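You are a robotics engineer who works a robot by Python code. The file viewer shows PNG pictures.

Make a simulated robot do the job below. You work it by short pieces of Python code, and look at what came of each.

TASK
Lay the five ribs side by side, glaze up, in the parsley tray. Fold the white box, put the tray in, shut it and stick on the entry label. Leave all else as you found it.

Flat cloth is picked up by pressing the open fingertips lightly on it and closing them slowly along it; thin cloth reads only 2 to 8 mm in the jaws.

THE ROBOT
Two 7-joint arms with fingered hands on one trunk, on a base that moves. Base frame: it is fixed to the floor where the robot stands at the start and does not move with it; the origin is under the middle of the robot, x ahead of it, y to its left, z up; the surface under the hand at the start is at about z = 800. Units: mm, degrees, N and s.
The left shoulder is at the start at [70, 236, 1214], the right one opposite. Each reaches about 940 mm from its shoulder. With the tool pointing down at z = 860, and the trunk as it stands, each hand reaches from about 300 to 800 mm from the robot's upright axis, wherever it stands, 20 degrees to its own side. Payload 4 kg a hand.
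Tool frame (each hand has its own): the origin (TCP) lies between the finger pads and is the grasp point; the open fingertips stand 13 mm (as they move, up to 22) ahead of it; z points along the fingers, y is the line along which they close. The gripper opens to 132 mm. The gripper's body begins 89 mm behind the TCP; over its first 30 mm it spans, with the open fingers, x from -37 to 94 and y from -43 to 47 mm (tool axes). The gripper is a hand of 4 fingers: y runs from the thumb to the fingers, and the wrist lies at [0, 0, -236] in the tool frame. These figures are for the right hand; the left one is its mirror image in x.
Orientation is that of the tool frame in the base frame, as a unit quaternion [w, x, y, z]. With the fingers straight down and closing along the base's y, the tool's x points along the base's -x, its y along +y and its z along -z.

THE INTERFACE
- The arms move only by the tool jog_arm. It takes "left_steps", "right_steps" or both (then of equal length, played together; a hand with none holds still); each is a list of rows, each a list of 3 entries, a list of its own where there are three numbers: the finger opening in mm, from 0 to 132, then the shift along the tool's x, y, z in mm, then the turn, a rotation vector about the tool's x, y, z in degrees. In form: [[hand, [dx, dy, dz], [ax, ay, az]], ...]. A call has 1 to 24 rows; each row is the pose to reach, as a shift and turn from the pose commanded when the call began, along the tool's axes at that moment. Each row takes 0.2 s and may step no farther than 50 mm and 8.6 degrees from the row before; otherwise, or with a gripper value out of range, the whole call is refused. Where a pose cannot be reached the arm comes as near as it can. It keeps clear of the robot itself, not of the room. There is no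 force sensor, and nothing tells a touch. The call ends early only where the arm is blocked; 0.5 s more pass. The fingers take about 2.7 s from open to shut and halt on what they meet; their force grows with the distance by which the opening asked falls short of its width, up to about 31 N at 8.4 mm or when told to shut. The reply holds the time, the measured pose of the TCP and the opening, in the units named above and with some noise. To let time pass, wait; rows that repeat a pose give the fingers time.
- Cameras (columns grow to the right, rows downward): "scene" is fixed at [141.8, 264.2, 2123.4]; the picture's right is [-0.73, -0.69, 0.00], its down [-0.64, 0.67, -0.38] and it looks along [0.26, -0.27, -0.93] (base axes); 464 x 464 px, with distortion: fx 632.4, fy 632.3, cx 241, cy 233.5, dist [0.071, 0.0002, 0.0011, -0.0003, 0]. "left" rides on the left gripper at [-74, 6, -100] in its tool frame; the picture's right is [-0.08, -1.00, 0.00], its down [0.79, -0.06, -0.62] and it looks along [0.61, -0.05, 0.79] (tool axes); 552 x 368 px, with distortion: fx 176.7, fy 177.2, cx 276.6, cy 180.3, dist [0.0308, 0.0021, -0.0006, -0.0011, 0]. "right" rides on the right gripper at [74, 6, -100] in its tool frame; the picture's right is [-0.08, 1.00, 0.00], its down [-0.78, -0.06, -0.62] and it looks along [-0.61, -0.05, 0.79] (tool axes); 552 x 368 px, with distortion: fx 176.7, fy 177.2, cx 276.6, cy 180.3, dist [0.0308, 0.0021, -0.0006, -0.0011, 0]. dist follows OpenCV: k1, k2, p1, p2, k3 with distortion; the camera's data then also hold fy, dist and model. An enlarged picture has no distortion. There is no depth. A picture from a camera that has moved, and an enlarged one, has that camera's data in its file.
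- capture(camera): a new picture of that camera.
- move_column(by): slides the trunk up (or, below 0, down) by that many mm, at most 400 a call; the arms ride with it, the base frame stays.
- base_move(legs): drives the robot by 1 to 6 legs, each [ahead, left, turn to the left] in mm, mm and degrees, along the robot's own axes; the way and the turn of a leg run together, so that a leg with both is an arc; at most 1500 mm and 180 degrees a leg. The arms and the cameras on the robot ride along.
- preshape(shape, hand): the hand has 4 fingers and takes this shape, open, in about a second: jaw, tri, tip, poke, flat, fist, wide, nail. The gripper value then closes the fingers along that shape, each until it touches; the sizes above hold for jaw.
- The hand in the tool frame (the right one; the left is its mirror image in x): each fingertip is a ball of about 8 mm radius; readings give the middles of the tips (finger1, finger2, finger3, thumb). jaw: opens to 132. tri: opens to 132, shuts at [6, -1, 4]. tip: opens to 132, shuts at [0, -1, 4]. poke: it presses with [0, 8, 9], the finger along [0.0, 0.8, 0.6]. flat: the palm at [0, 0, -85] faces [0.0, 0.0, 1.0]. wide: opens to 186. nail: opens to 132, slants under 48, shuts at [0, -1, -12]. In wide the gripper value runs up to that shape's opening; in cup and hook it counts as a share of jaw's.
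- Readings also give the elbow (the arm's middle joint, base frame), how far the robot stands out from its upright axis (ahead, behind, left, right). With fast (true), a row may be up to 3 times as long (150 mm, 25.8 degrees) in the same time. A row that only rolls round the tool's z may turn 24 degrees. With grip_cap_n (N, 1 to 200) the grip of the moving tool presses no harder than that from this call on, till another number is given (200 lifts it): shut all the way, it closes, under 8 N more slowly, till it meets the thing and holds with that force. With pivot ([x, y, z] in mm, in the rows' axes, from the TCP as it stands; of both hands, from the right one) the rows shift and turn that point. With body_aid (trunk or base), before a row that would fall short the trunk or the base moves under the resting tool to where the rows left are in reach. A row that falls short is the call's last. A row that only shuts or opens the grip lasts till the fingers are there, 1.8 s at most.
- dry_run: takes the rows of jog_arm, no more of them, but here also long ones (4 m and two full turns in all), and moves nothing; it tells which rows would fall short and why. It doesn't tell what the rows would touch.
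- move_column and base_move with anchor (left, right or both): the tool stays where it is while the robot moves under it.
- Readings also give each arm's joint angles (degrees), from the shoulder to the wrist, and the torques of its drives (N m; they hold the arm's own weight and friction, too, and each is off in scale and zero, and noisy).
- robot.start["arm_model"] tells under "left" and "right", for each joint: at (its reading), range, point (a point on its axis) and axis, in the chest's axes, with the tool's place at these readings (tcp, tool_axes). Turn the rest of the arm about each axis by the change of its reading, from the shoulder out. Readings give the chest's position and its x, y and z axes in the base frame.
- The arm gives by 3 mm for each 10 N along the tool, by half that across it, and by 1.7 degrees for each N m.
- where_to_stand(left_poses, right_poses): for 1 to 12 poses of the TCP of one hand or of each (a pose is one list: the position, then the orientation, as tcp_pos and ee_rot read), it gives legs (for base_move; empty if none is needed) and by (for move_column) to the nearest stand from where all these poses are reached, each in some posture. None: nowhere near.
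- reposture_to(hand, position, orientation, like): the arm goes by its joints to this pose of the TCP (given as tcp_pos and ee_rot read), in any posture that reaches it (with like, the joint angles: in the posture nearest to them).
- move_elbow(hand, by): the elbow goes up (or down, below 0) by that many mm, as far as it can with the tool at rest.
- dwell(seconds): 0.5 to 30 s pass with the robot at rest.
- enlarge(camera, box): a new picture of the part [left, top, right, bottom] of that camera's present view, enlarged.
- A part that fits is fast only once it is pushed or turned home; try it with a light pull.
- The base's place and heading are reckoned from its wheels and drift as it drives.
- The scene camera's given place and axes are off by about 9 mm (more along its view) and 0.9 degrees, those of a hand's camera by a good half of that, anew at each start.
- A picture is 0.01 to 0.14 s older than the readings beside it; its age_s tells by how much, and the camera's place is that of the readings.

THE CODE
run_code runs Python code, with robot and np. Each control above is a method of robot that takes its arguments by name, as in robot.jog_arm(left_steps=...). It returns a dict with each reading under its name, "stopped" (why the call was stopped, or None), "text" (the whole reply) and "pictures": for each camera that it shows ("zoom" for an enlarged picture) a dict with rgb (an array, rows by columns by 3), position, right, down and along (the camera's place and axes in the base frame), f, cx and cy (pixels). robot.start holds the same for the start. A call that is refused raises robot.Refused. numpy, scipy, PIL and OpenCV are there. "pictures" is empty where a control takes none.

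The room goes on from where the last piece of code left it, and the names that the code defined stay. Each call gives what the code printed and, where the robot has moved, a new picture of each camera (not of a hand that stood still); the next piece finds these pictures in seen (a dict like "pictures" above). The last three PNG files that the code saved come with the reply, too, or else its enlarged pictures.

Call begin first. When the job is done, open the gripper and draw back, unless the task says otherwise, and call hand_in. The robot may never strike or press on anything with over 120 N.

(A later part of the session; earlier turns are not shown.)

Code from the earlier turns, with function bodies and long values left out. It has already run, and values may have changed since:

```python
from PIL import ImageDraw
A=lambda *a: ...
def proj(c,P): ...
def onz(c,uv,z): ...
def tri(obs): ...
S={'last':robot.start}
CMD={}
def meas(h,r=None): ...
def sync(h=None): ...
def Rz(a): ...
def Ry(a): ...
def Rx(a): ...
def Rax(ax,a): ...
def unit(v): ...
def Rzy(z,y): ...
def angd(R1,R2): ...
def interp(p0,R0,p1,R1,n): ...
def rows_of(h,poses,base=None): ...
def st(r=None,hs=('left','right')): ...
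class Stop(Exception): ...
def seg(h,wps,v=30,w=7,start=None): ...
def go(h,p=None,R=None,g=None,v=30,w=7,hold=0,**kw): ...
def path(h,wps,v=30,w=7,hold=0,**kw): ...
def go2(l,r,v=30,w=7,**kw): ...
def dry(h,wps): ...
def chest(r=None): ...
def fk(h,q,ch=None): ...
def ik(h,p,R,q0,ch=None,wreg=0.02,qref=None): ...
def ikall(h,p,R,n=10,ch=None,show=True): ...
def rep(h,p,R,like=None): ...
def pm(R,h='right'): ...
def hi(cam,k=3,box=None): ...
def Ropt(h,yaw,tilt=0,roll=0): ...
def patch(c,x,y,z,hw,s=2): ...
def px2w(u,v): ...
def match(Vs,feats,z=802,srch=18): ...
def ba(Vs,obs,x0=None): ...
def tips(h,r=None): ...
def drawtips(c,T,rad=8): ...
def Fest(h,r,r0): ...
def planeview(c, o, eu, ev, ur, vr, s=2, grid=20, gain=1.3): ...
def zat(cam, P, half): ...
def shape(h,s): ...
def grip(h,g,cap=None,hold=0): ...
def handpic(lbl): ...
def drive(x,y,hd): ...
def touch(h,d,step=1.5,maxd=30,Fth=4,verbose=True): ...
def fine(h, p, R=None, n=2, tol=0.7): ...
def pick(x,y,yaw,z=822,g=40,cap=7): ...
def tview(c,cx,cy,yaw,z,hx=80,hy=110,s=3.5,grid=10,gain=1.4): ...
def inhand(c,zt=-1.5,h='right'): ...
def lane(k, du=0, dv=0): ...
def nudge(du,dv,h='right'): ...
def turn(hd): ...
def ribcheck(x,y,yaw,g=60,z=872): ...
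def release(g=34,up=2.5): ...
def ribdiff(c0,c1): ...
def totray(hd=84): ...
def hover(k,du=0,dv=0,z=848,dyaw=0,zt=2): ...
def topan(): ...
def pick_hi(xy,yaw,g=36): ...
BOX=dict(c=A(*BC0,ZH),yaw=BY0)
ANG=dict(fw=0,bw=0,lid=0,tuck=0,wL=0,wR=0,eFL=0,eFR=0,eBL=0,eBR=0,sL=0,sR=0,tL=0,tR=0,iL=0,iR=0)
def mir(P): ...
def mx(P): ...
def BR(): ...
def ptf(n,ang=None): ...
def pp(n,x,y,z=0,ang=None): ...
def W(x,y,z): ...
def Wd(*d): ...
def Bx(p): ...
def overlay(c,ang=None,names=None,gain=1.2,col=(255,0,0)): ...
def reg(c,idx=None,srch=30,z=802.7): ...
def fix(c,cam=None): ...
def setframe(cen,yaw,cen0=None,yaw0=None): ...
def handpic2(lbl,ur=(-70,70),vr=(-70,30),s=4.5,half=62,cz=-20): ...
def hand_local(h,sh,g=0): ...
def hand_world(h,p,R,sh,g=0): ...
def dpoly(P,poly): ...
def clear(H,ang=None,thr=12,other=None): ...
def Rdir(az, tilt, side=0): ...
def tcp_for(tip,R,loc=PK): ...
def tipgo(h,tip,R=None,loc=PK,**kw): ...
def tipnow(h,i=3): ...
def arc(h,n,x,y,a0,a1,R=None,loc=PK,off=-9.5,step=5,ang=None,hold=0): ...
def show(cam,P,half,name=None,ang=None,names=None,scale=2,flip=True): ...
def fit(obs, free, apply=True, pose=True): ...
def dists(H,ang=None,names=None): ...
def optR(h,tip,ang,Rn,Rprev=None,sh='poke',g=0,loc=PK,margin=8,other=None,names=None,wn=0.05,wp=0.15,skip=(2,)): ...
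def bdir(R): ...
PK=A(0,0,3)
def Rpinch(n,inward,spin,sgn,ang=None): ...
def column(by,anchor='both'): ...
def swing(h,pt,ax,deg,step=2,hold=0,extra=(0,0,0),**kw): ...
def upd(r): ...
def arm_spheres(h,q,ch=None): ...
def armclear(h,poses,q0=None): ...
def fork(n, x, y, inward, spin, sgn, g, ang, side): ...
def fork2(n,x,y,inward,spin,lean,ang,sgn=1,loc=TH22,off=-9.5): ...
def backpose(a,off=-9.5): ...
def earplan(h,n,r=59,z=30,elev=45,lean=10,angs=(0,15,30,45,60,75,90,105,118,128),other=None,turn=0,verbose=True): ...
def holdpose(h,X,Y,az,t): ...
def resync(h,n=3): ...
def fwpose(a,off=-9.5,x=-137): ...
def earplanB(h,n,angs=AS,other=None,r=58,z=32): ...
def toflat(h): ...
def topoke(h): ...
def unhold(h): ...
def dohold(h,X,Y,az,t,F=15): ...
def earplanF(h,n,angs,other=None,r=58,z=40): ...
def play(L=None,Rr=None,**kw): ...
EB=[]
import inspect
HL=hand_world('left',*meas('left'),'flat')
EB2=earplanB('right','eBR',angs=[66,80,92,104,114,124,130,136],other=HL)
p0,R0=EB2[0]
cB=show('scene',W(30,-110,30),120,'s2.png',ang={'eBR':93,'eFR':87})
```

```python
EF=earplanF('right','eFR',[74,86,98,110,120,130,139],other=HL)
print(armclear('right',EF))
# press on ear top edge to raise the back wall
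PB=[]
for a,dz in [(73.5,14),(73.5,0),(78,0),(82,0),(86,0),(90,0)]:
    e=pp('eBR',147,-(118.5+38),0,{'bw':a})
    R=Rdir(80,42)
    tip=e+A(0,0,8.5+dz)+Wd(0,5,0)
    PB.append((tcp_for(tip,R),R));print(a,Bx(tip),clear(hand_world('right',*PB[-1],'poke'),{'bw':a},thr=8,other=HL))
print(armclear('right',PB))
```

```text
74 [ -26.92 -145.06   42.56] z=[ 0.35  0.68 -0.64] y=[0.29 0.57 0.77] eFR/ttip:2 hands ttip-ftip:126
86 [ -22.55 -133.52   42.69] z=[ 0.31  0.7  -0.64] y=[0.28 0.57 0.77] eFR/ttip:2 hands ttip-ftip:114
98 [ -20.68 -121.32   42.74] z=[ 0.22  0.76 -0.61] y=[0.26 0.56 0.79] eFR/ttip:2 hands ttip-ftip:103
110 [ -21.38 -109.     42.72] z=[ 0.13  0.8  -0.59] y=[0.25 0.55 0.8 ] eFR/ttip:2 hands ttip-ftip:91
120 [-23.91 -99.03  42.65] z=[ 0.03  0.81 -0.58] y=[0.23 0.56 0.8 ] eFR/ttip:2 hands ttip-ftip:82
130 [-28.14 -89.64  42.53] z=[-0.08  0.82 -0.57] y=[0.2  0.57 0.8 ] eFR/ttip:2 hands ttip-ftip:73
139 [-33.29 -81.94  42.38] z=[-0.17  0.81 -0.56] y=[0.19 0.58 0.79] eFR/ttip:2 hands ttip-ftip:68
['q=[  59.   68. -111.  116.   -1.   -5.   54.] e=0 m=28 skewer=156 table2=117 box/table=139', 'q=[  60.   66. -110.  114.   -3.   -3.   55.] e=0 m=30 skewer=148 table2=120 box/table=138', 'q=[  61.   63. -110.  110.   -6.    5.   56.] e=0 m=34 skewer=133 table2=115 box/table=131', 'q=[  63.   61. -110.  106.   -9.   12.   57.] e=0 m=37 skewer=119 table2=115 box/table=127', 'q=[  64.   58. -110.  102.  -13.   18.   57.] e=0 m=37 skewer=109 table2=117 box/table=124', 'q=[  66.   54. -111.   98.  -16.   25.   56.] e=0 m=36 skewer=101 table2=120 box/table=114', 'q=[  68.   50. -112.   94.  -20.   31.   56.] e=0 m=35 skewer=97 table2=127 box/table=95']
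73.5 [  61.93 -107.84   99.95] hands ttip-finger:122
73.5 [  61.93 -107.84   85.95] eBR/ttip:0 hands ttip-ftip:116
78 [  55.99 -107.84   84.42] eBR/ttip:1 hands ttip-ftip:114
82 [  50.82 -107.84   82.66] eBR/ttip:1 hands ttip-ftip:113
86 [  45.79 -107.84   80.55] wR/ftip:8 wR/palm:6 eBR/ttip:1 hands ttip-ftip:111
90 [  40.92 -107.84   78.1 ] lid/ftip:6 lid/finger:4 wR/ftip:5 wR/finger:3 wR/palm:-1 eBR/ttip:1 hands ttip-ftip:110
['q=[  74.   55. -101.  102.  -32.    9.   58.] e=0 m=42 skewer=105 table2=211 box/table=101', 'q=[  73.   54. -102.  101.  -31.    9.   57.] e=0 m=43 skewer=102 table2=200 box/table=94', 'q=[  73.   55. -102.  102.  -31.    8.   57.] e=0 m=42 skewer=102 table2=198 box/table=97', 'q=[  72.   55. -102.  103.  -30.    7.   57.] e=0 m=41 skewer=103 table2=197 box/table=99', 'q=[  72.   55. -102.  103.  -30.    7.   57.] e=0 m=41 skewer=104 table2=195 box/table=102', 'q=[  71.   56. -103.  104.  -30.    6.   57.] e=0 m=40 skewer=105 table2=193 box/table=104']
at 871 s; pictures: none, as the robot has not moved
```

```python
p0,R0=EF[0]
go('right',tcp_for(W(-20,-185,62),R0),R0,w=7)
path('right',[EF[0]],v=20);path('right',EF[1:],v=10,hold=1)
path('right',EF[::-1][1:],v=15)
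ANG['eFR']=96
PB=[]
R=Rdir(55,42)
for a,dz in [(73.5,14),(73.5,0),(78,0),(82,0),(86,0),(90.5,0)]:
    e=pp('eBR',147,-(118.5+38),0,{'bw':a})
    tip=e+A(0,0,8.5+dz)+Wd(2,4,0)
    PB.append((tcp_for(tip,R),R));print(a,Bx(tip),clear(hand_world('right',*PB[-1],'poke'),{'bw':a},thr=8,other=HL))
go('right',tcp_for(W(0,-150,100),R),R)
go('right',*PB[0],v=15,hold=1)
cA=show('scene',W(30,-110,50),120,'s1.png')
```

```text
73.5 [  63.93 -108.84   99.95] hands ttip-finger:124
73.5 [  63.93 -108.84   85.95] eBR/ttip:0 eBR/thumb:6 hands ttip-ftip:117
78 [  57.99 -108.84   84.42] eBR/ttip:0 eBR/thumb:7 hands ttip-ftip:116
82 [  52.82 -108.84   82.66] eBR/ttip:1 eBR/thumb:7 hands ttip-ftip:114
86 [  47.79 -108.84   80.55] wR/ftip:8 wR/finger:8 eBR/ttip:1 eBR/thumb:7 hands ttip-ftip:112
90.5 [  42.33 -108.84   77.77] lid/finger:5 wR/ftip:4 wR/finger:1 eBR/ttip:1 eBR/thumb:7 hands ttip-ftip:111
at 885 s; pictures: scene, right, s1.png
```

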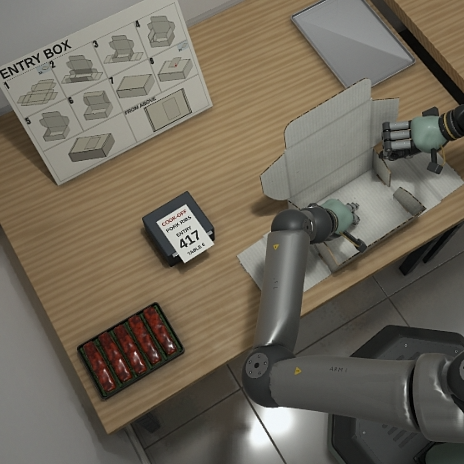

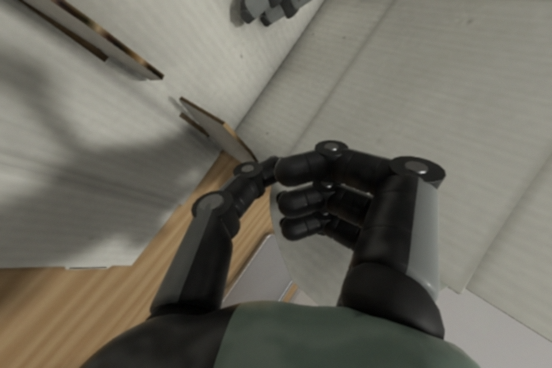

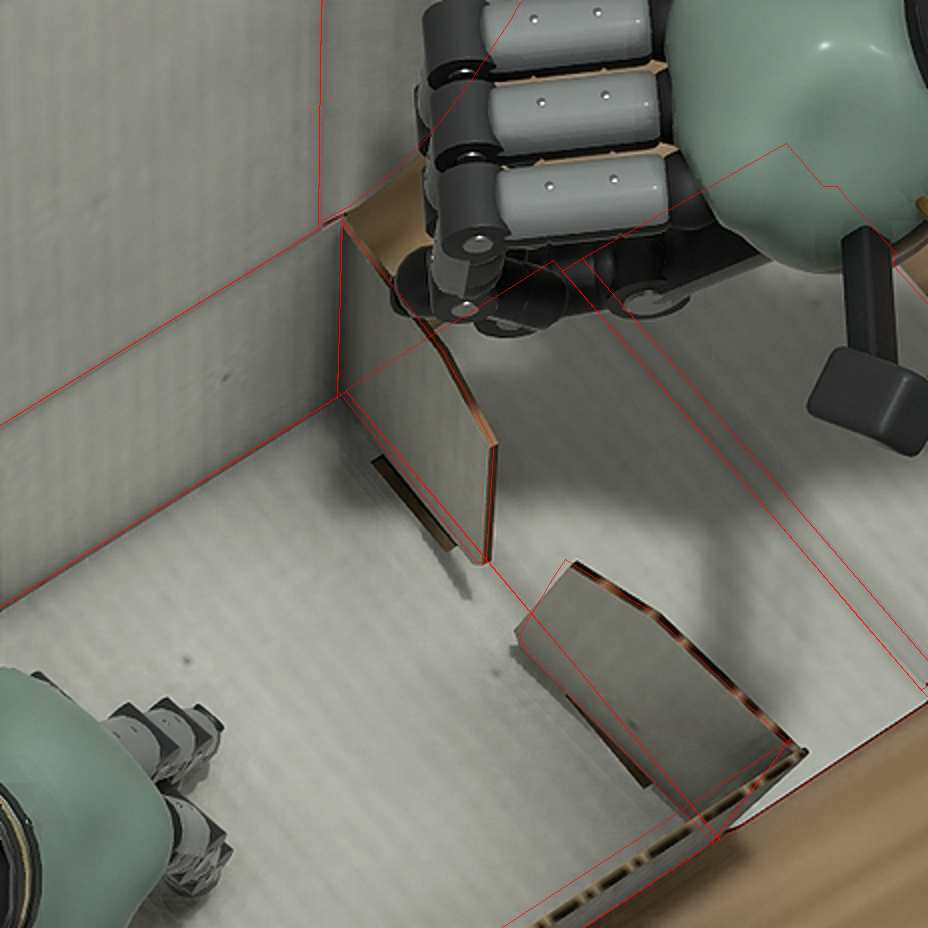

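```python
fit([(cA,'eBR',(132,-192),(494,444)),(cA,'eBR',(84,-192),(487,563)),(cA,'eFR',(-132,-192),(574,564)),(cA,'eFR',(-144,-167),(659,615)),(cA,'eFR',(-147,-118.5),(803,752)),(cA,'bw',(150,-118.5),(344,214)),(cA,'base',(-78.5,-121.5),(726,832)),(cA,'sR',(79,-193.5),(556,261))],['eBR','eFR','bw','fw'],pose=True)
R=Rax(Wd(0,1,0),-14)@Rdir(65,42)
PB=[]
for a,dz in [(74,12),(74,0),(78,0),(82,0),(86,0),(90.5,0)]:
    e=pp('eBR',147,-(118.5+40),0,{'bw':a})
    tip=e+A(0,0,8.5+dz)+Wd(1,3,0)
    PB.append((tcp_for(tip,R),R));print(a,Bx(tip),clear(hand_world('right',*PB[-1],'poke'),{'bw':a},thr=8,other=HL))
print(armclear('right',PB[-1:]))
PF=[];R2=Rdir(85,42)
for a,dz in [(82,16),(82,0),(86,0),(90.5,0)]:
    e=pp('eFR',-147,-(118.5+40),0,{'fw':a})
    tip=e+A(0,0,8.5+dz)+Wd(0,3,0)
    PF.append((tcp_for(tip,R2),R2));print(a,Bx(tip),clear(hand_world('right',*PF[-1],'poke'),{'fw':a,'bw':89},thr=8,other=HL))
```

```text
box [ 336.54 -339.59] -12.14 {'eBR': np.float64(99.4), 'eFR': np.float64(97.6), 'bw': np.float64(73.1), 'fw': np.float64(85.7)} res [0.1 0.3 0.2 0.4 0.5 0.2 1.  0.8]
74 [  60.45 -108.98   98.32] hands ttip-finger:123
74 [  60.45 -108.98   86.32] eBR/ttip:0 hands ttip-ftip:118
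78 [  55.14 -108.98   84.81] eBR/ttip:0 hands ttip-ftip:116
82 [  49.95 -108.98   82.93] eBR/ttip:1 hands ttip-ftip:115
86 [  44.91 -108.98   80.69] eBR/ttip:1 hands ttip-ftip:113
90.5 [  39.44 -108.98   77.75] eBR/ttip:1 hands ttip-ftip:111
['q=[  67.   61. -110.  116.   -5.  -17.   52.] e=0 m=28 skewer=139 table2=178 box/table=156']
82 [ -48.77 -110.18   98.95] hands ttip-finger:121
82 [ -48.77 -110.18   82.95] eFR/ttip:2 hands ttip-ftip:114
86 [ -43.73 -110.18   80.7 ] eFR/ttip:1 hands ttip-ftip:112
90.5 [ -38.26 -110.18   77.75] eFR/ttip:1 hands ttip-ftip:109
at 885 s; pictures: none, as the robot has not moved
```

```python
go('right',*PB[0],v=15);path('right',PB[1:],v=4,hold=2)
go('right',CMD['right'][0]+A(0,0,20),v=10)
go('right',*PF[0]);go('right',PF[2][0]+A(0,0,3),v=8);path('right',PF[2:],v=3,hold=2)
go('right',CMD['right'][0]+A(0,0,20),v=10)
go('right',tcp_for(W(-30,-200,110),R2),R2)
cA=show('scene',W(20,-60,50),170,'s1.png',ang={'bw':89,'fw':89})
```

```text
at 897 s; pictures: scene, right, left, s1.png
```

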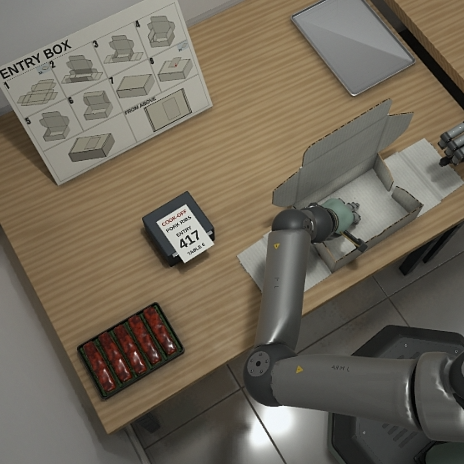

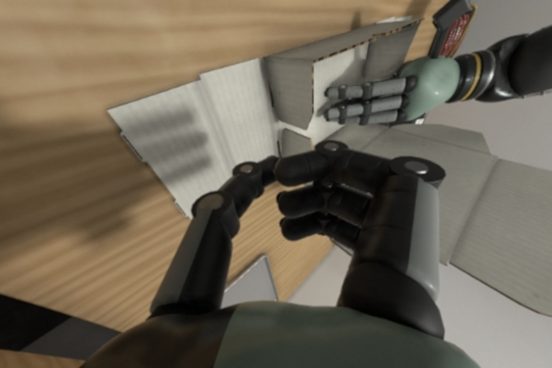

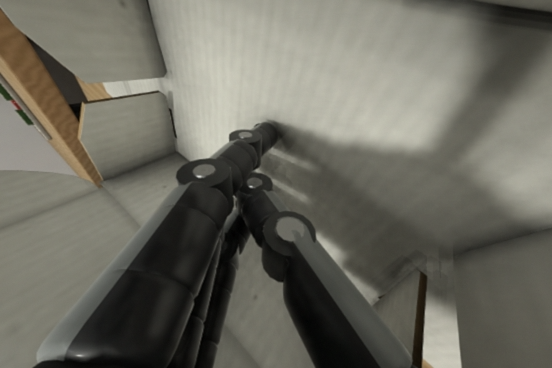

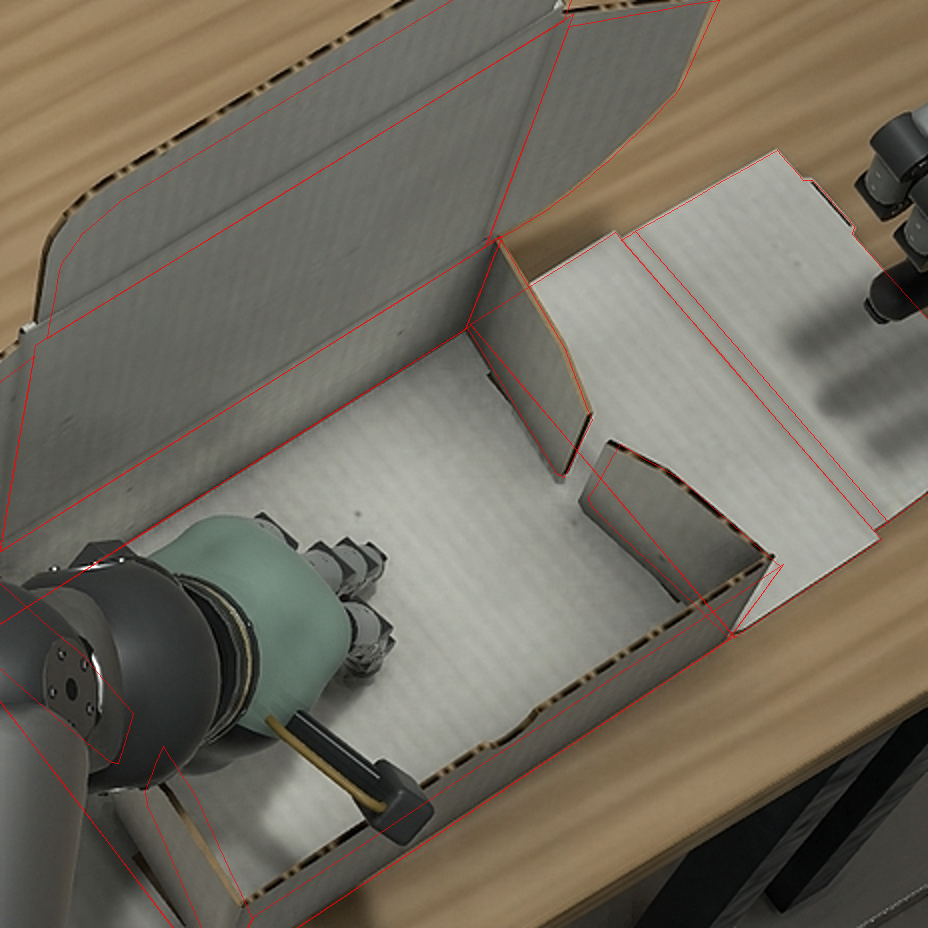

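```python
fit([(cA,'eBR',(132,-192),(591,414)),(cA,'eBR',(84,-192),(565,476)),(cA,'eFR',(-132,-192),(611,442)),(cA,'eFR',(-144,-167),(666,467)),(cA,'eFR',(-147,-118.5),(771,558)),(cA,'bw',(150,-118.5),(497,238)),(cA,'base',(-78.5,-121.5),(735,635)),(cA,'sR',(79,-193.5),(616,231)),(cA,'sR',(-79,-193.5),(879,538)),(cA,'iR',(72,-270),(777,150)),(cA,'fw',(-149.5,118.5),(243,905)),(cA,'lid',(302,-110.5),(561,10)),(cA,'lid',(302,110.5),(28,327)),(cA,'eFL',(-144,167),(166,785))],['eBR','eFR','bw','fw','lid','eFL'],pose=True)
print(clear(hand_world('left',*meas('left'),'flat'),thr=30))
def edgeX(Y):
    P=W(0,Y,0);s=(P[0]-118)*0.967-(P[1]+692)*0.255
    return -s/(Wd(1,0,0)[:2]@A(0.967,-0.255))
print([round(edgeX(Y)) for Y in (-260,0,260)])
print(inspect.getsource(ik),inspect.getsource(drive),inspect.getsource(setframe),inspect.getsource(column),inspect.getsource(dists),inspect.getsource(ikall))
```

```text
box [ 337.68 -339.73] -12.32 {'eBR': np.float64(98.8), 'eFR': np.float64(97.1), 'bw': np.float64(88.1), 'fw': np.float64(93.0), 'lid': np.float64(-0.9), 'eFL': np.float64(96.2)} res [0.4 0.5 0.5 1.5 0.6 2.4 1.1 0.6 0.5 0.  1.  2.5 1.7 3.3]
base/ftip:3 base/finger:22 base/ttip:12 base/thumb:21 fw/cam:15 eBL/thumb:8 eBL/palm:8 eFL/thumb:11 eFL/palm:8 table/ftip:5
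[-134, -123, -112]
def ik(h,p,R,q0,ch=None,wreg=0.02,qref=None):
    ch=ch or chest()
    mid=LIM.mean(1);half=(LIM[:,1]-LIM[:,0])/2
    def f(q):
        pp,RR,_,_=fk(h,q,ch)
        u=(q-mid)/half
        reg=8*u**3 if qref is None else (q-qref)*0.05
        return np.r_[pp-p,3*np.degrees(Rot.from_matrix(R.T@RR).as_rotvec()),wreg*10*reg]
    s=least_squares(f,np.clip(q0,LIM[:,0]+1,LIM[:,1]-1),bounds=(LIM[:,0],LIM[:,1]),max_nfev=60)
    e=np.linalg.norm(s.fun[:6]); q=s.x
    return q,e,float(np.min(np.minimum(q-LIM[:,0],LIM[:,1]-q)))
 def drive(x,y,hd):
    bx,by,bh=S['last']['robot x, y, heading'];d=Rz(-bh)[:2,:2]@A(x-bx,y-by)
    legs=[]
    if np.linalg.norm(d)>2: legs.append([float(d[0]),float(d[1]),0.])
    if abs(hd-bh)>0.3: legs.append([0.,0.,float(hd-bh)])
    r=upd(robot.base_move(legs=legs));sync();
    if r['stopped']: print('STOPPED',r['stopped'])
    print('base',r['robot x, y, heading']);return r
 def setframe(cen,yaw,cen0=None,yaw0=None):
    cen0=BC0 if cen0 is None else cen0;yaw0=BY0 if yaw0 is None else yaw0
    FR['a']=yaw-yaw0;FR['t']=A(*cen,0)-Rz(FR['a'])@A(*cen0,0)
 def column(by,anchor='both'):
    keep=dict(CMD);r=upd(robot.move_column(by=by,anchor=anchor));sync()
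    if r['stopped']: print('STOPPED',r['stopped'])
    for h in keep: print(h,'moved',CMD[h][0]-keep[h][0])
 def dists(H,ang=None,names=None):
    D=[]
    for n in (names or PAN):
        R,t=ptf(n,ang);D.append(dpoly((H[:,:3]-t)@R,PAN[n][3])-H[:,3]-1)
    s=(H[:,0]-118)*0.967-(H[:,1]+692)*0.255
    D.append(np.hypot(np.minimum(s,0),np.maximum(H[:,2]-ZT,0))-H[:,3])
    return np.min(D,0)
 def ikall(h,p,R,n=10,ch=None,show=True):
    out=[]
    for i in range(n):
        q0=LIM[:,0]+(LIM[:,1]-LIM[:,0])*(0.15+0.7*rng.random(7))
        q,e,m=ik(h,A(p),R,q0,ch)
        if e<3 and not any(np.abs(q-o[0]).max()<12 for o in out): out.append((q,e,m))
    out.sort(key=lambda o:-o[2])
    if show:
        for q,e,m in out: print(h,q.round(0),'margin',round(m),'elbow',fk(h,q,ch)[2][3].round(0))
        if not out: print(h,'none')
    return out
at 897 s; pictures: none, as the robot has not moved
```

```python
go('right',CMD['right'][0]+A(0,-20,60))
p0=CMD['left'][0].copy()
go('left',p0+Wd(-84,0,0),v=7,hold=1)
unhold('left')
go('left',CMD['left'][0]+A(0,0,120)+Wd(-10,30,0))
BOX['c']=BOX['c']+Wd(-83,0,0)
st()
cA=show('scene',W(0,0,30),300,'s1.png')
```

```text
l: p=[ 265.2 -265.8  961. ] err=[0.21 0.32 0.09] aerr=0.2 z=[-0.02 -0.57 -0.82] y=[-0.04 -0.82  0.57] open=126.2 q=[ 50.  51. -61. 129. -67. -12.  70.] elb=[ 199.  182. 1171.]
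r: p=[ 263.8 -554.5  971.1] err=[ 0.33 -0.3   0.2 ] aerr=0.6 z=[ 0.2   0.63 -0.75] y=[0.21 0.72 0.66] open=0.3 q=[  85.   80. -104.  119.  -43.   18.   49.] elb=[ -55. -853. 1301.]
t 905.3 base [-132.9, -263.9, -8.1] chest z 1313.5 stopped None
at 905 s; pictures: scene, right, left, s1.png
```

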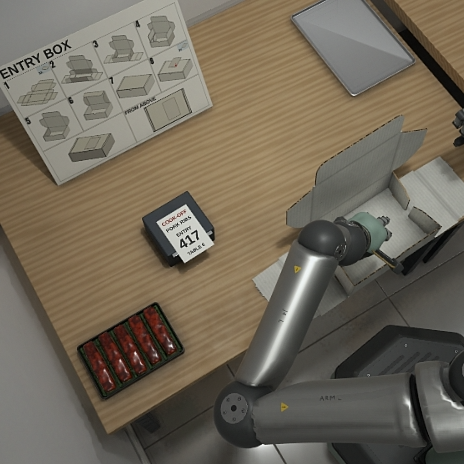

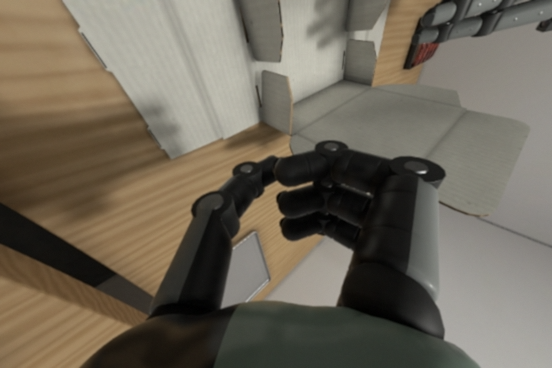

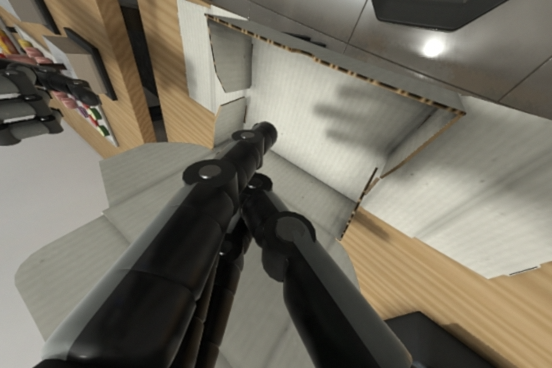

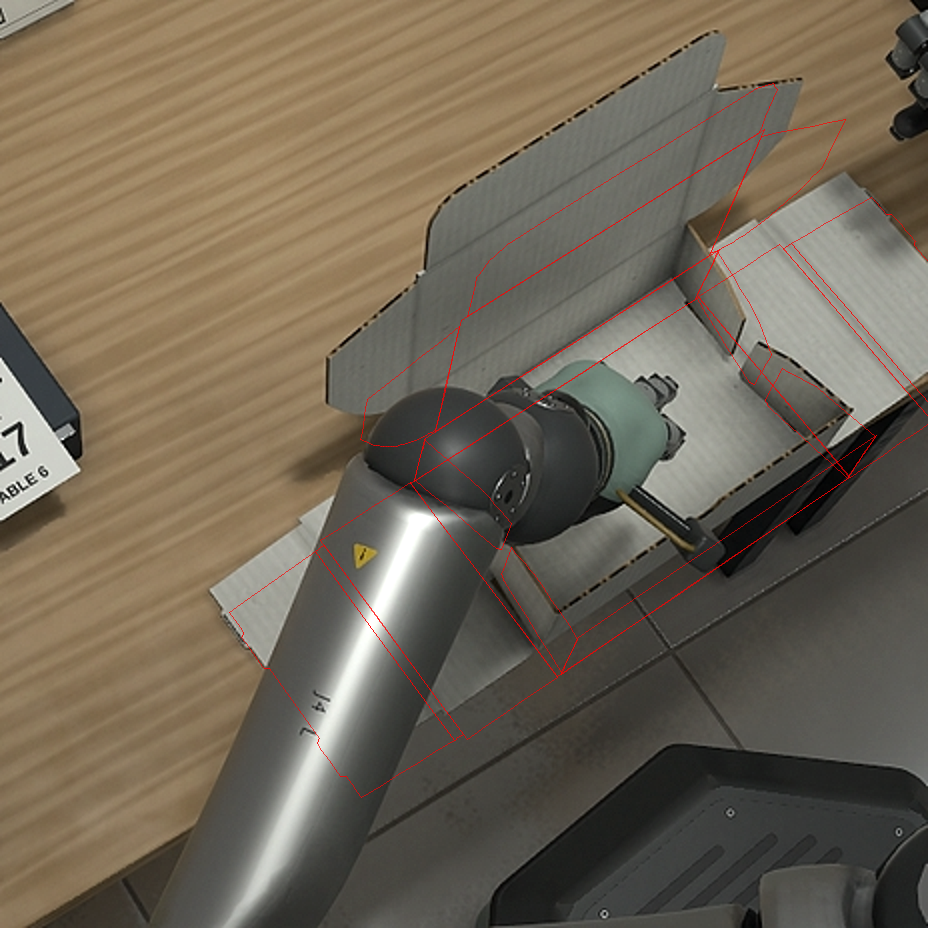

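```python
fit([(cA,'eBR',(132,-192),(745,320)),(cA,'eBR',(84,-192),(733,353)),(cA,'eFR',(-132,-192),(759,343)),(cA,'eFR',(-144,-167),(790,358)),(cA,'eFR',(-147,-118.5),(850,411)),(cA,'bw',(150,-118.5),(689,223)),(cA,'base',(-78.5,-121.5),(824,449)),(cA,'sR',(79,-193.5),(755,219)),(cA,'iR',(72,-270),(846,171)),(cA,'iL',(72,270),(209,591)),(cA,'sL',(79,193.5),(298,520)),(cA,'fw',(-149.5,118.5),(557,613)),(cA,'lid',(302,-110.5),(717,89)),(cA,'lid',(302,110.5),(420,274)),(cA,'wR',(273.5,-173.5),(801,79)),(cA,'wL',(273.5,173.5),(328,357))],['eBR','eFR','bw','fw','lid','wL','wR'],pose=True)
print([round(edgeX(Y)) for Y in (-260,0,260)])
print(tips('left'))
c2=show('scene',W(-60,-200,0),110,'s1.png')
```

```text
box [ 278.99 -324.83] -11.64 {'eBR': np.float64(97.0), 'eFR': np.float64(96.7), 'bw': np.float64(85.0), 'fw': np.float64(91.9), 'lid': np.float64(-1.8), 'wL': np.float64(-1.0), 'wR': np.float64(11.7)} res [1.3 1.4 0.8 1.8 0.6 1.8 0.8 1.2 1.7 0.2 1.1 0.3 1.8 1.7 0.9 0.4]
[-76, -62, -48]
[[ 241.54 -279.99  954.27]
 [ 263.8  -302.86  966.69]
 [ 287.29 -282.06  954.7 ]
 [ 264.84 -284.32  972.9 ]]
at 905 s; pictures: s1.png
```

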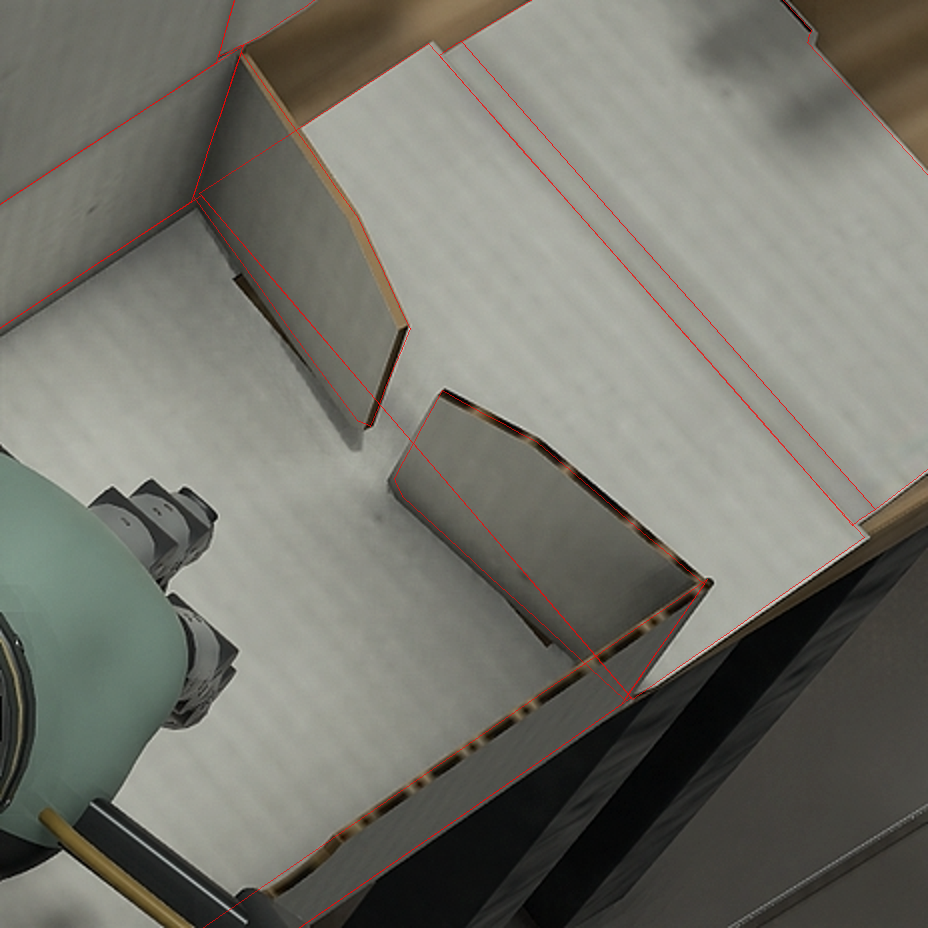

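```python
def drawedge(c,name,ang=None):
    I=overlay(c,ang);D=ImageDraw.Draw(I)
    uv=proj(c,np.array([W(edgeX(Y),Y,0) for Y in np.linspace(-420,420,30)]))
    D.line([tuple(a) for a in uv],fill=(0,255,255),width=1);I.save(name)
c3=show('scene',W(-70,-270,0),110);drawedge(c3,'s1.png')
c4=show('scene',W(-60,330,0),150);drawedge(c4,'s2.png')
p,R=meas('left');print((tips('left')-p)@R)
```

```text
[[-23.    8.7  14.2]
 [  0.3  33.7  16.5]
 [ 22.8   8.9  13.9]
 [  0.5  22.    0.8]]
at 905 s; pictures: s1.png, s2.png
```

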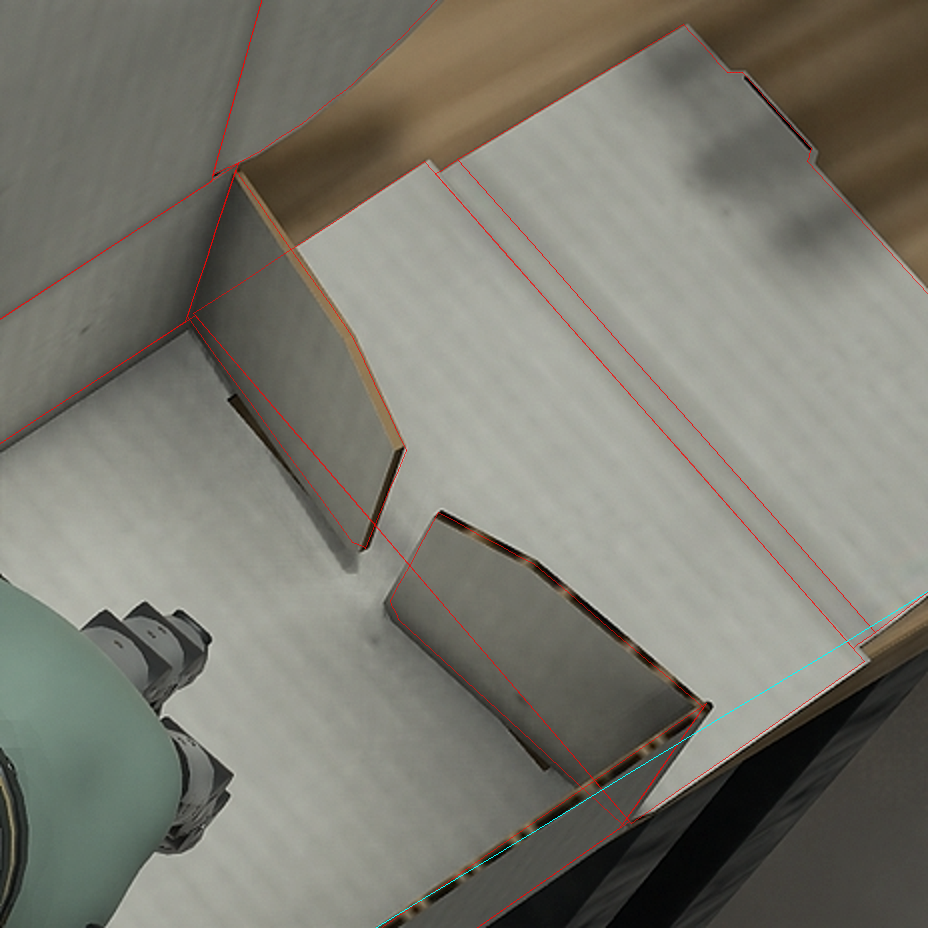

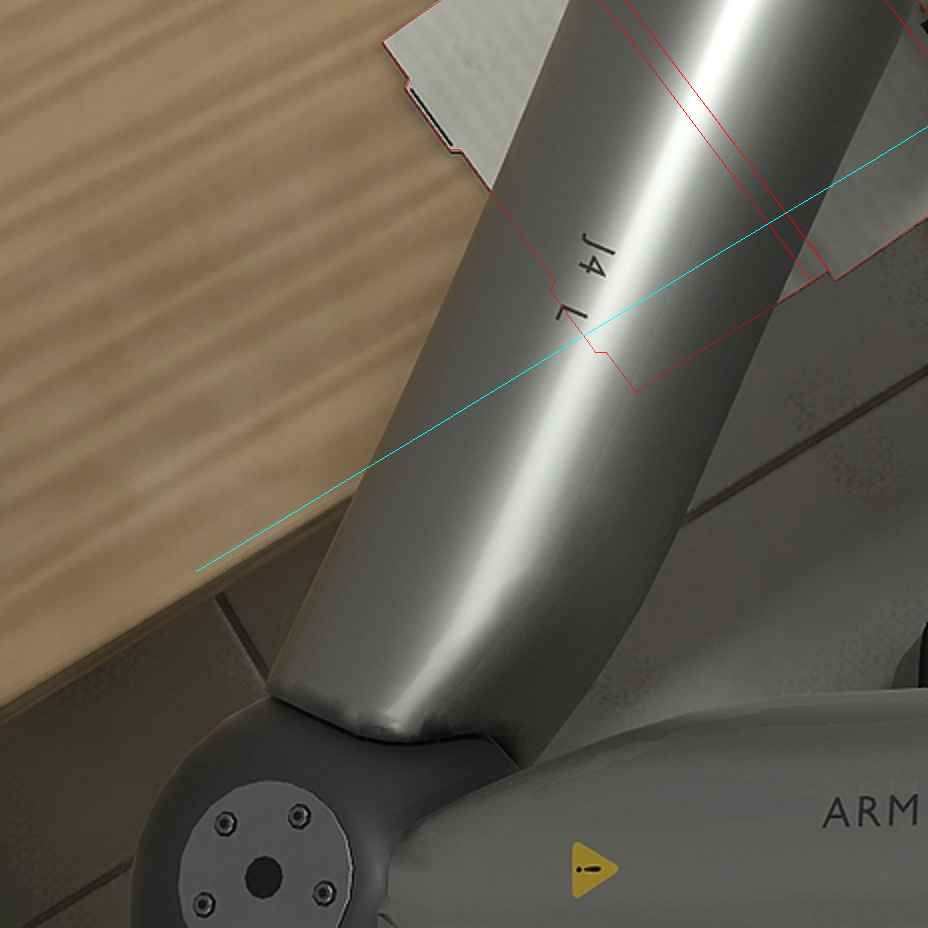

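```python
CNOW=BOX['c'].copy()
BOX['c']=CNOW+Wd(-37,0,0)
def sang(sd,th,ph): return {'s'+sd:th,'t'+sd:ph*0.52,'i'+sd:ph*0.48}
def liftplan(h,sd,other=None,verbose=True):
    sy=1 if sd=='L' else -1;out=[];Rprev=None
    #      th  ph   X    r    off  az  tilt
    K=[(0,0,-100,52,-15,35,52),(0,0,-63,52,-15,35,52),(5,0,-63,52,-9.5,35,52),(14,3,-62,52,-9.5,40,52),(22,8,-45,52,-9.5,55,54),(30,14,-15,52,-9.5,70,56),(38,22,0,52,-9.5,78,58),(48,32,0,52,-9.5,80,58),(60,34,0,52,-9.5,80,55),(75,34,0,52,-9.5,80,50),(90,34,0,52,-9.5,80,42),(90,55,0,50,-9.5,80,38),(90,75,0,50,-9.5,80,35),(90,95,0,48,-9.5,80,32),(90,110,0,48,-9.5,80,30)]
    for th,ph,X,r,off,az,t in K:
        a=sang(sd,th,ph);tip=pp('i'+sd,X,sy*(200.5+r),off,a);R=Rdir(-sy*az,t)
        out.append((tcp_for(tip,R),R))
        if verbose: print(th,ph,Bx(tip).round(0),clear(hand_world(h,*out[-1],'poke'),a,thr=8,other=other))
    return out
def jawpose(Pf,Pt,xdir,h):
    # jaw pose that puts the middle finger's tip at Pf and the thumb's tip at Pt
    y=unit(Pf-Pt);d=np.linalg.norm(Pf-Pt);g=np.interp(d,[17,33,47,87,149],[0,16,30,70,132])
    x=unit(xdir-y*(xdir@y));R=np.c_[x,y,np.cross(x,y)]
    return (Pf+Pt)/2-R@A(0,-0.5,4.2),R,float(g)
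def rollplan(h,sd,K,other=None,X=0,verbose=True):
    sy=1 if sd=='L' else -1;out=[]
    for th,ph,r,ht,gap in K:
        a=sang(sd,th,ph);Pf=pp('i'+sd,X,sy*(200.5+r),-9,a);Pt=pp('s'+sd,X,sy*(121.5+ht),-9-gap,a)
        p,R,g=jawpose(Pf,Pt,Wd(sy,0,0),h);out.append((p,R,g))
        if verbose: print(th,ph,'F',Bx(Pf).round(0),'T',Bx(Pt).round(0),'g',round(g),bdir(R),clear(hand_world(h,p,R,'jaw',g),a,thr=6,other=other))
    return out
ph_,Rh_=holdpose('left',12,-15,-80,35);HL=hand_world('left',ph_,Rh_,'flat');print(clear(HL,thr=25))
LP=liftplan('right','R',HL)
KR=[(50,30,50,50,12),(65,34,50,45,12),(80,34,50,40,12),(90,34,50,38,8),(90,60,50,36,4),(90,90,50,34,1),(90,110,50,32,0),(90,130,50,30,0),(90,150,50,27,0),(90,165,50,25,0),(90,180,50,23,0)]
RP=rollplan('right','R',KR,HL)
```

```text
base/ftip:6 base/finger:25 base/ttip:15 base/thumb:24 fw/cam:19 eBL/palm:17 table/ftip:8
0 0 [-100. -252.  -14.] hands finger-ftip:217
0 0 [ -63. -252.  -14.] iR/ftip:5 iR/ttip:6 hands finger-ftip:202
5 0 [ -63. -253.    3.] iR/ttip:0 hands finger-ftip:204
14 3 [ -62. -251.   27.] iR/ftip:4 iR/ttip:0 hands finger-ftip:208
22 8 [ -45. -244.   49.] iR/ftip:1 iR/ttip:0 hands ttip-ftip:203
30 14 [ -15. -233.   71.] iR/ftip:-1 iR/ttip:0 hands ttip-ftip:194
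38 22 [  -0. -217.   91.] iR/ftip:5 iR/finger:8 iR/ttip:0 hands ttip-ftip:185
48 32 [  -0. -191.  110.] iR/ttip:0 hands ttip-ftip:170
60 34 [  -0. -165.  123.] iR/ttip:0 hands ttip-finger:151
75 34 [  -0. -132.  130.] iR/ttip:0 hands ttip-finger:124
90 34 [  0. -98. 128.] iR/ttip:0 hands ttip-finger:94
90 55 [ -0. -83. 116.] iR/ttip:0 hands ttip-finger:75
90 75 [  0. -71. 101.] iR/ttip:0 iR/thumb:5 hands ttip-finger:58
90 95 [  0. -68.  83.] iR/ttip:-1 iR/thumb:-1 hands ttip-finger:47
90 110 [  0. -67.  69.] sR/thumb:6 tR/thumb:-0 iR/ttip:-6 iR/thumb:-6 hands ttip-finger:41
50 30 F [  -0. -188.  110.] T [   0. -170.   26.] g 69 z=[-0.    0.98  0.21] y=[-0.   -0.21  0.98] iR/ftip:-1 table/wrist:-35 TABLE2:-49 hands ttip-ftip:124
65 34 F [  -0. -154.  124.] T [  -0. -160.   33.] g 74 z=[ 0.    1.   -0.06] y=[-0.    0.06  1.  ] iR/ftip:-1 TABLE2:-10 hands ttip-ftip:114
80 34 F [   0. -121.  128.] T [   0. -149.   37.] g 79 z=[-0.    0.96 -0.29] y=[0.   0.29 0.96] iR/ftip:-1 hands ttip-ftip:105
90 34 F [ -0. -99. 126.] T [   0. -138.   39.] g 79 z=[ 0.    0.91 -0.41] y=[-0.    0.41  0.91] iR/ftip:-1 hands ftip-finger:93
90 60 F [ -0. -79. 112.] T [   0. -134.   37.] g 76 z=[ 0.   0.8 -0.6] y=[-0.   0.6  0.8] sR/ttip:4 iR/ftip:-1 hands ftip-finger:69
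90 90 F [  0. -66.  87.] T [   0. -131.   35.] g 66 z=[-0.    0.62 -0.78] y=[0.   0.78 0.62] sR/ttip:1 iR/ftip:-1 hands ftip-finger:47
90 110 F [  0. -66.  68.] T [   0. -130.   33.] g 57 z=[-0.    0.48 -0.88] y=[0.   0.88 0.48] sR/ttip:-0 iR/ftip:-1 hands ftip-finger:39
90 130 F [  0. -71.  51.] T [   0. -130.   31.] g 46 z=[ 0.    0.31 -0.95] y=[0.   0.95 0.31] sR/ttip:-0 iR/ftip:-0 hands ftip-ftip:36
90 150 F [ -0. -82.  36.] T [   0. -130.   28.] g 32 z=[ 0.    0.16 -0.99] y=[-0.    0.99  0.16] sR/ttip:-0 iR/ftip:-0 hands finger-ftip:35
90 165 F [  0. -93.  28.] T [   0. -130.   26.] g 21 z=[ 0.    0.04 -1.  ] y=[0.   1.   0.04] sR/ttip:-0 iR/ftip:-0 hands finger-ftip:38
90 180 F [   0. -106.   23.] T [   0. -130.   24.] g 8 z=[ 0.   -0.06 -1.  ] y=[ 0.    1.   -0.06] eBR/ftip:-3 eFR/ftip:-3 sR/ttip:-0 iR/ftip:-0 hands finger-ftip:45
at 905 s; pictures: none, as the robot has not moved
```

```python
def rollplan2(h,sd,other=None,X=0,verbose=True,start=(50,25)):
    sy=1 if sd=='L' else -1;out=[]
    for th,ph,off,t,g in [(start[0],start[1],-35,50,64),(start[0],start[1],-9,50,64),(65,34,-9,52,66),(80,34,-9,53,68),(90,34,-9,52,70),(90,60,-9,47,70)]:
        a=sang(sd,th,ph);Pf=pp('i'+sd,X,sy*(200.5+50),off,a);R=Rdir(-sy*90,t);p=Pf-R@A(0,g/2+8,5);out.append((p,R,float(g)))
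        if verbose: print(th,ph,'F',Bx(Pf).round(0),'T',Bx(p+R@A(0,-g/2-9,4)).round(0),clear(hand_world(h,p,R,'jaw',g),a,thr=6,other=other))
    return out+rollplan(h,sd,KR[5:],other,X,verbose=False)
RP=rollplan2('right','R',HL)
def armtest(h,poses,dx,dz=0,q0=None,dy=0):
    c,Cx=chest();ch=(c+Wd(dx,dy,dz),Cx);q=A(q0 if q0 is not None else S['last'][h+'_joint angles']);res=[]
    for P in poses:
        q,e,m=ik(h,P[0],P[1],q,ch=ch,qref=q.copy());_,_,pts,_=fk(h,q,ch)
        el,wr=pts[3],P[0]+P[1]@A(0,0,-236);Sg=np.linspace(el,wr,10)
        d1=(np.hypot(np.hypot(Sg[:,0]-268,Sg[:,1]+862),np.maximum(Sg[:,2]-1110,0))-25-55).min()
        res.append((e,m,d1,Sg[:,2].min(),q[3]))
    res=A(res);return f'maxerr {res[:,0].max():.0f} minmargin {res[:,1].min():.0f}@{res[:,1].argmin()} skewer {res[:,2].min():.0f} zmin {res[:,3].min():.0f} elbow {res[:,4].min():.0f}..{res[:,4].max():.0f} qend {q.round(0)}'
for dx in (0,-60,-100,-150):
    print(dx,'lift',armtest('right',LP[:-1],dx));print(dx,'roll',armtest('right',RP,dx));print(dx,'hold',armtest('left',[(ph_,Rh_)],dx))
```

```text
50 25 F [  -0. -218.  102.] T [  -0. -271.   40.] hands ftip-ftip:190
50 25 F [  -0. -193.  108.] T [  -0. -245.   47.] iR/ftip:-0 iR/finger:-0 hands ftip-ftip:170
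65 34 F [  -0. -154.  124.] T [  -0. -206.   59.] iR/ftip:-0 hands ftip-finger:142
80 34 F [   0. -121.  128.] T [   0. -173.   61.] iR/ftip:-0 hands ftip-finger:114
90 34 F [ -0. -99. 126.] T [  -0. -153.   58.] iR/ftip:-0 hands ftip-finger:94
90 60 F [ -0. -79. 112.] T [  -0. -139.   49.] iR/ftip:-0 hands ftip-finger:70
0 lift maxerr 0 minmargin 12@10 skewer 129 zmin 931 elbow 117..132 qend [ 66.  55. -98. 128. -42. -20.  70.]
0 roll maxerr 0 minmargin 14@11 skewer 88 zmin 1027 elbow 111..122 qend [  82.   24. -115.  114.  -70.  -18.   92.]
0 hold maxerr 0 minmargin 33@0 skewer 598 zmin 1010 elbow 111..111 qend [ 38.  41. -72. 111. -50. -23.  49.]
-60 lift maxerr 0 minmargin 21@10 skewer 129 zmin 931 elbow 109..123 qend [  74.   51. -103.  119.  -40.  -12.   69.]
-60 roll maxerr 0 minmargin 15@11 skewer 88 zmin 1027 elbow 102..112 qend [  83.   24. -114.  104.  -69.  -13.   82.]
-60 hold maxerr 0 minmargin 32@0 skewer 598 zmin 1010 elbow 100..100 qend [ 43.  36. -71. 100. -52. -17.  47.]
-100 lift maxerr 0 minmargin 24@3 skewer 129 zmin 931 elbow 102..120 qend [  78.   48. -105.  112.  -39.   -6.   69.]
-100 roll maxerr 0 minmargin 16@11 skewer 88 zmin 1027 elbow 95..105 qend [  84.   23. -114.   96.  -68.   -9.   77.]
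-100 hold maxerr 0 minmargin 31@0 skewer 598 zmin 1010 elbow 93..93 qend [ 47.  33. -72.  93. -53. -13.  45.]
-150 lift maxerr 0 minmargin 29@3 skewer 129 zmin 931 elbow 94..115 qend [  81.   44. -108.  102.  -38.    1.   68.]
-150 roll maxerr 0 minmargin 18@11 skewer 88 zmin 1027 elbow 85..95 qend [  85.   19. -115.   85.  -66.   -4.   70.]
-150 hold maxerr 0 minmargin 30@0 skewer 598 zmin 1010 elbow 81..81 qend [ 52.  28. -73.  81. -54.  -8.  42.]
at 905 s; pictures: none, as the robot has not moved
```

```python
CFUT=BOX['c'].copy();BOX['c']=CNOW.copy()
ph,Rh=holdpose('left',16,-15,-80,35);print(clear(hand_world('left',ph,Rh,'flat'),thr=25))
print(dohold('left',16,-15,-80,35,F=8))
p0=CMD['left'][0].copy()
go('left',p0+Wd(-42,0,0),v=5,hold=1)
BOX['c']=CFUT.copy()
cA=show('scene',W(0,-100,30),220,'s1.png')
print(Bx(tips('left')))
```

```text
base/ftip:6 base/finger:25 base/ttip:15 base/thumb:24 fw/cam:19 eBL/thumb:24 eBL/palm:16 table/ftip:8
[ 291.9 -329.3  814.8]
[[ -6.25 -24.44   9.  ]
 [ 19.72 -39.    20.89]
 [ 37.62 -13.07   9.59]
 [ 16.58 -20.65  26.95]]
at 917 s; pictures: scene, left, s1.png
```

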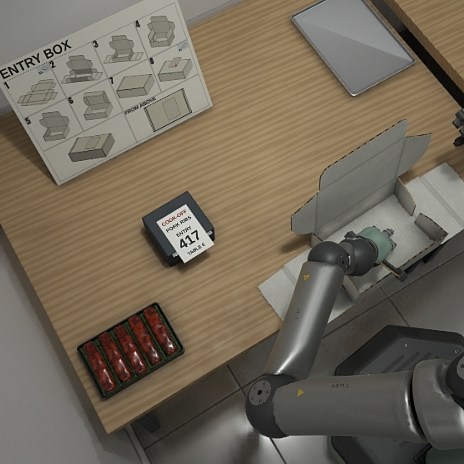

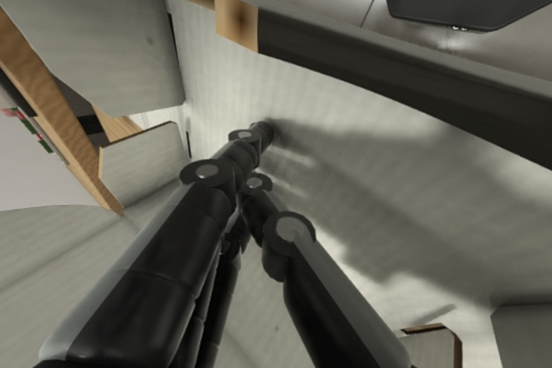

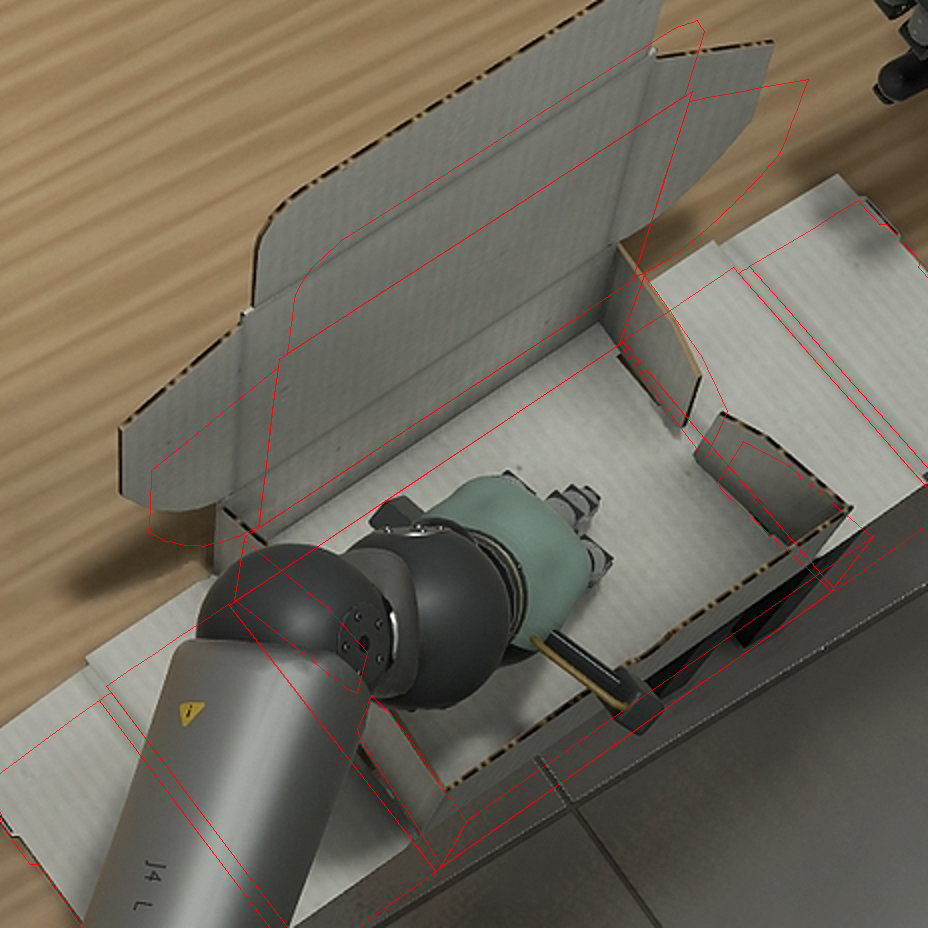

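```python
fit([(cA,'eBR',(132,-192),(700,378)),(cA,'eBR',(84,-192),(685,425)),(cA,'eFR',(-132,-192),(723,413)),(cA,'eFR',(-147,-118.5),(851,509)),(cA,'bw',(150,-118.5),(620,244)),(cA,'sR',(79,-193.5),(714,241)),(cA,'iR',(72,-270),(837,175)),(cA,'sL',(79,193.5),(85,661)),(cA,'fw',(-149.5,118.5),(447,791)),(cA,'lid',(302,-110.5),(654,54)),(cA,'lid',(302,110.5),(248,314)),(cA,'wR',(273.5,-173.5),(773,42)),(cA,'wL',(273.5,173.5),(120,429)),(cA,'bw',(150,118.5),(221,505))],['eBR','eFR','bw','fw','lid','wL','wR'],pose=True)
print([round(edgeX(Y)-5) for Y in (-260,0,260)])
unhold('left')
print(dohold('left',18,-15,-80,35,F=16))
p0=CMD['left'][0].copy()
go('left',p0+Wd(-30,0,0),v=5,hold=1)
BOX['c']=BOX['c']+Wd(-18,0,0)
cA=show('scene',W(0,-100,30),220,'s1.png')
```

```text
box [ 258.47 -321.4 ] -11.46 {'eBR': np.float64(97.8), 'eFR': np.float64(96.3), 'bw': np.float64(82.6), 'fw': np.float64(91.6), 'lid': np.float64(-1.2), 'wL': np.float64(-1.3), 'wR': np.float64(12.2)} res [1.  1.6 0.1 0.2 1.4 1.1 0.3 1.4 0.2 1.4 1.7 0.5 0.  0.3]
[-61, -46, -31]
[ 274.4 -324.5  813.1]
at 932 s; pictures: scene, left, s1.png
```

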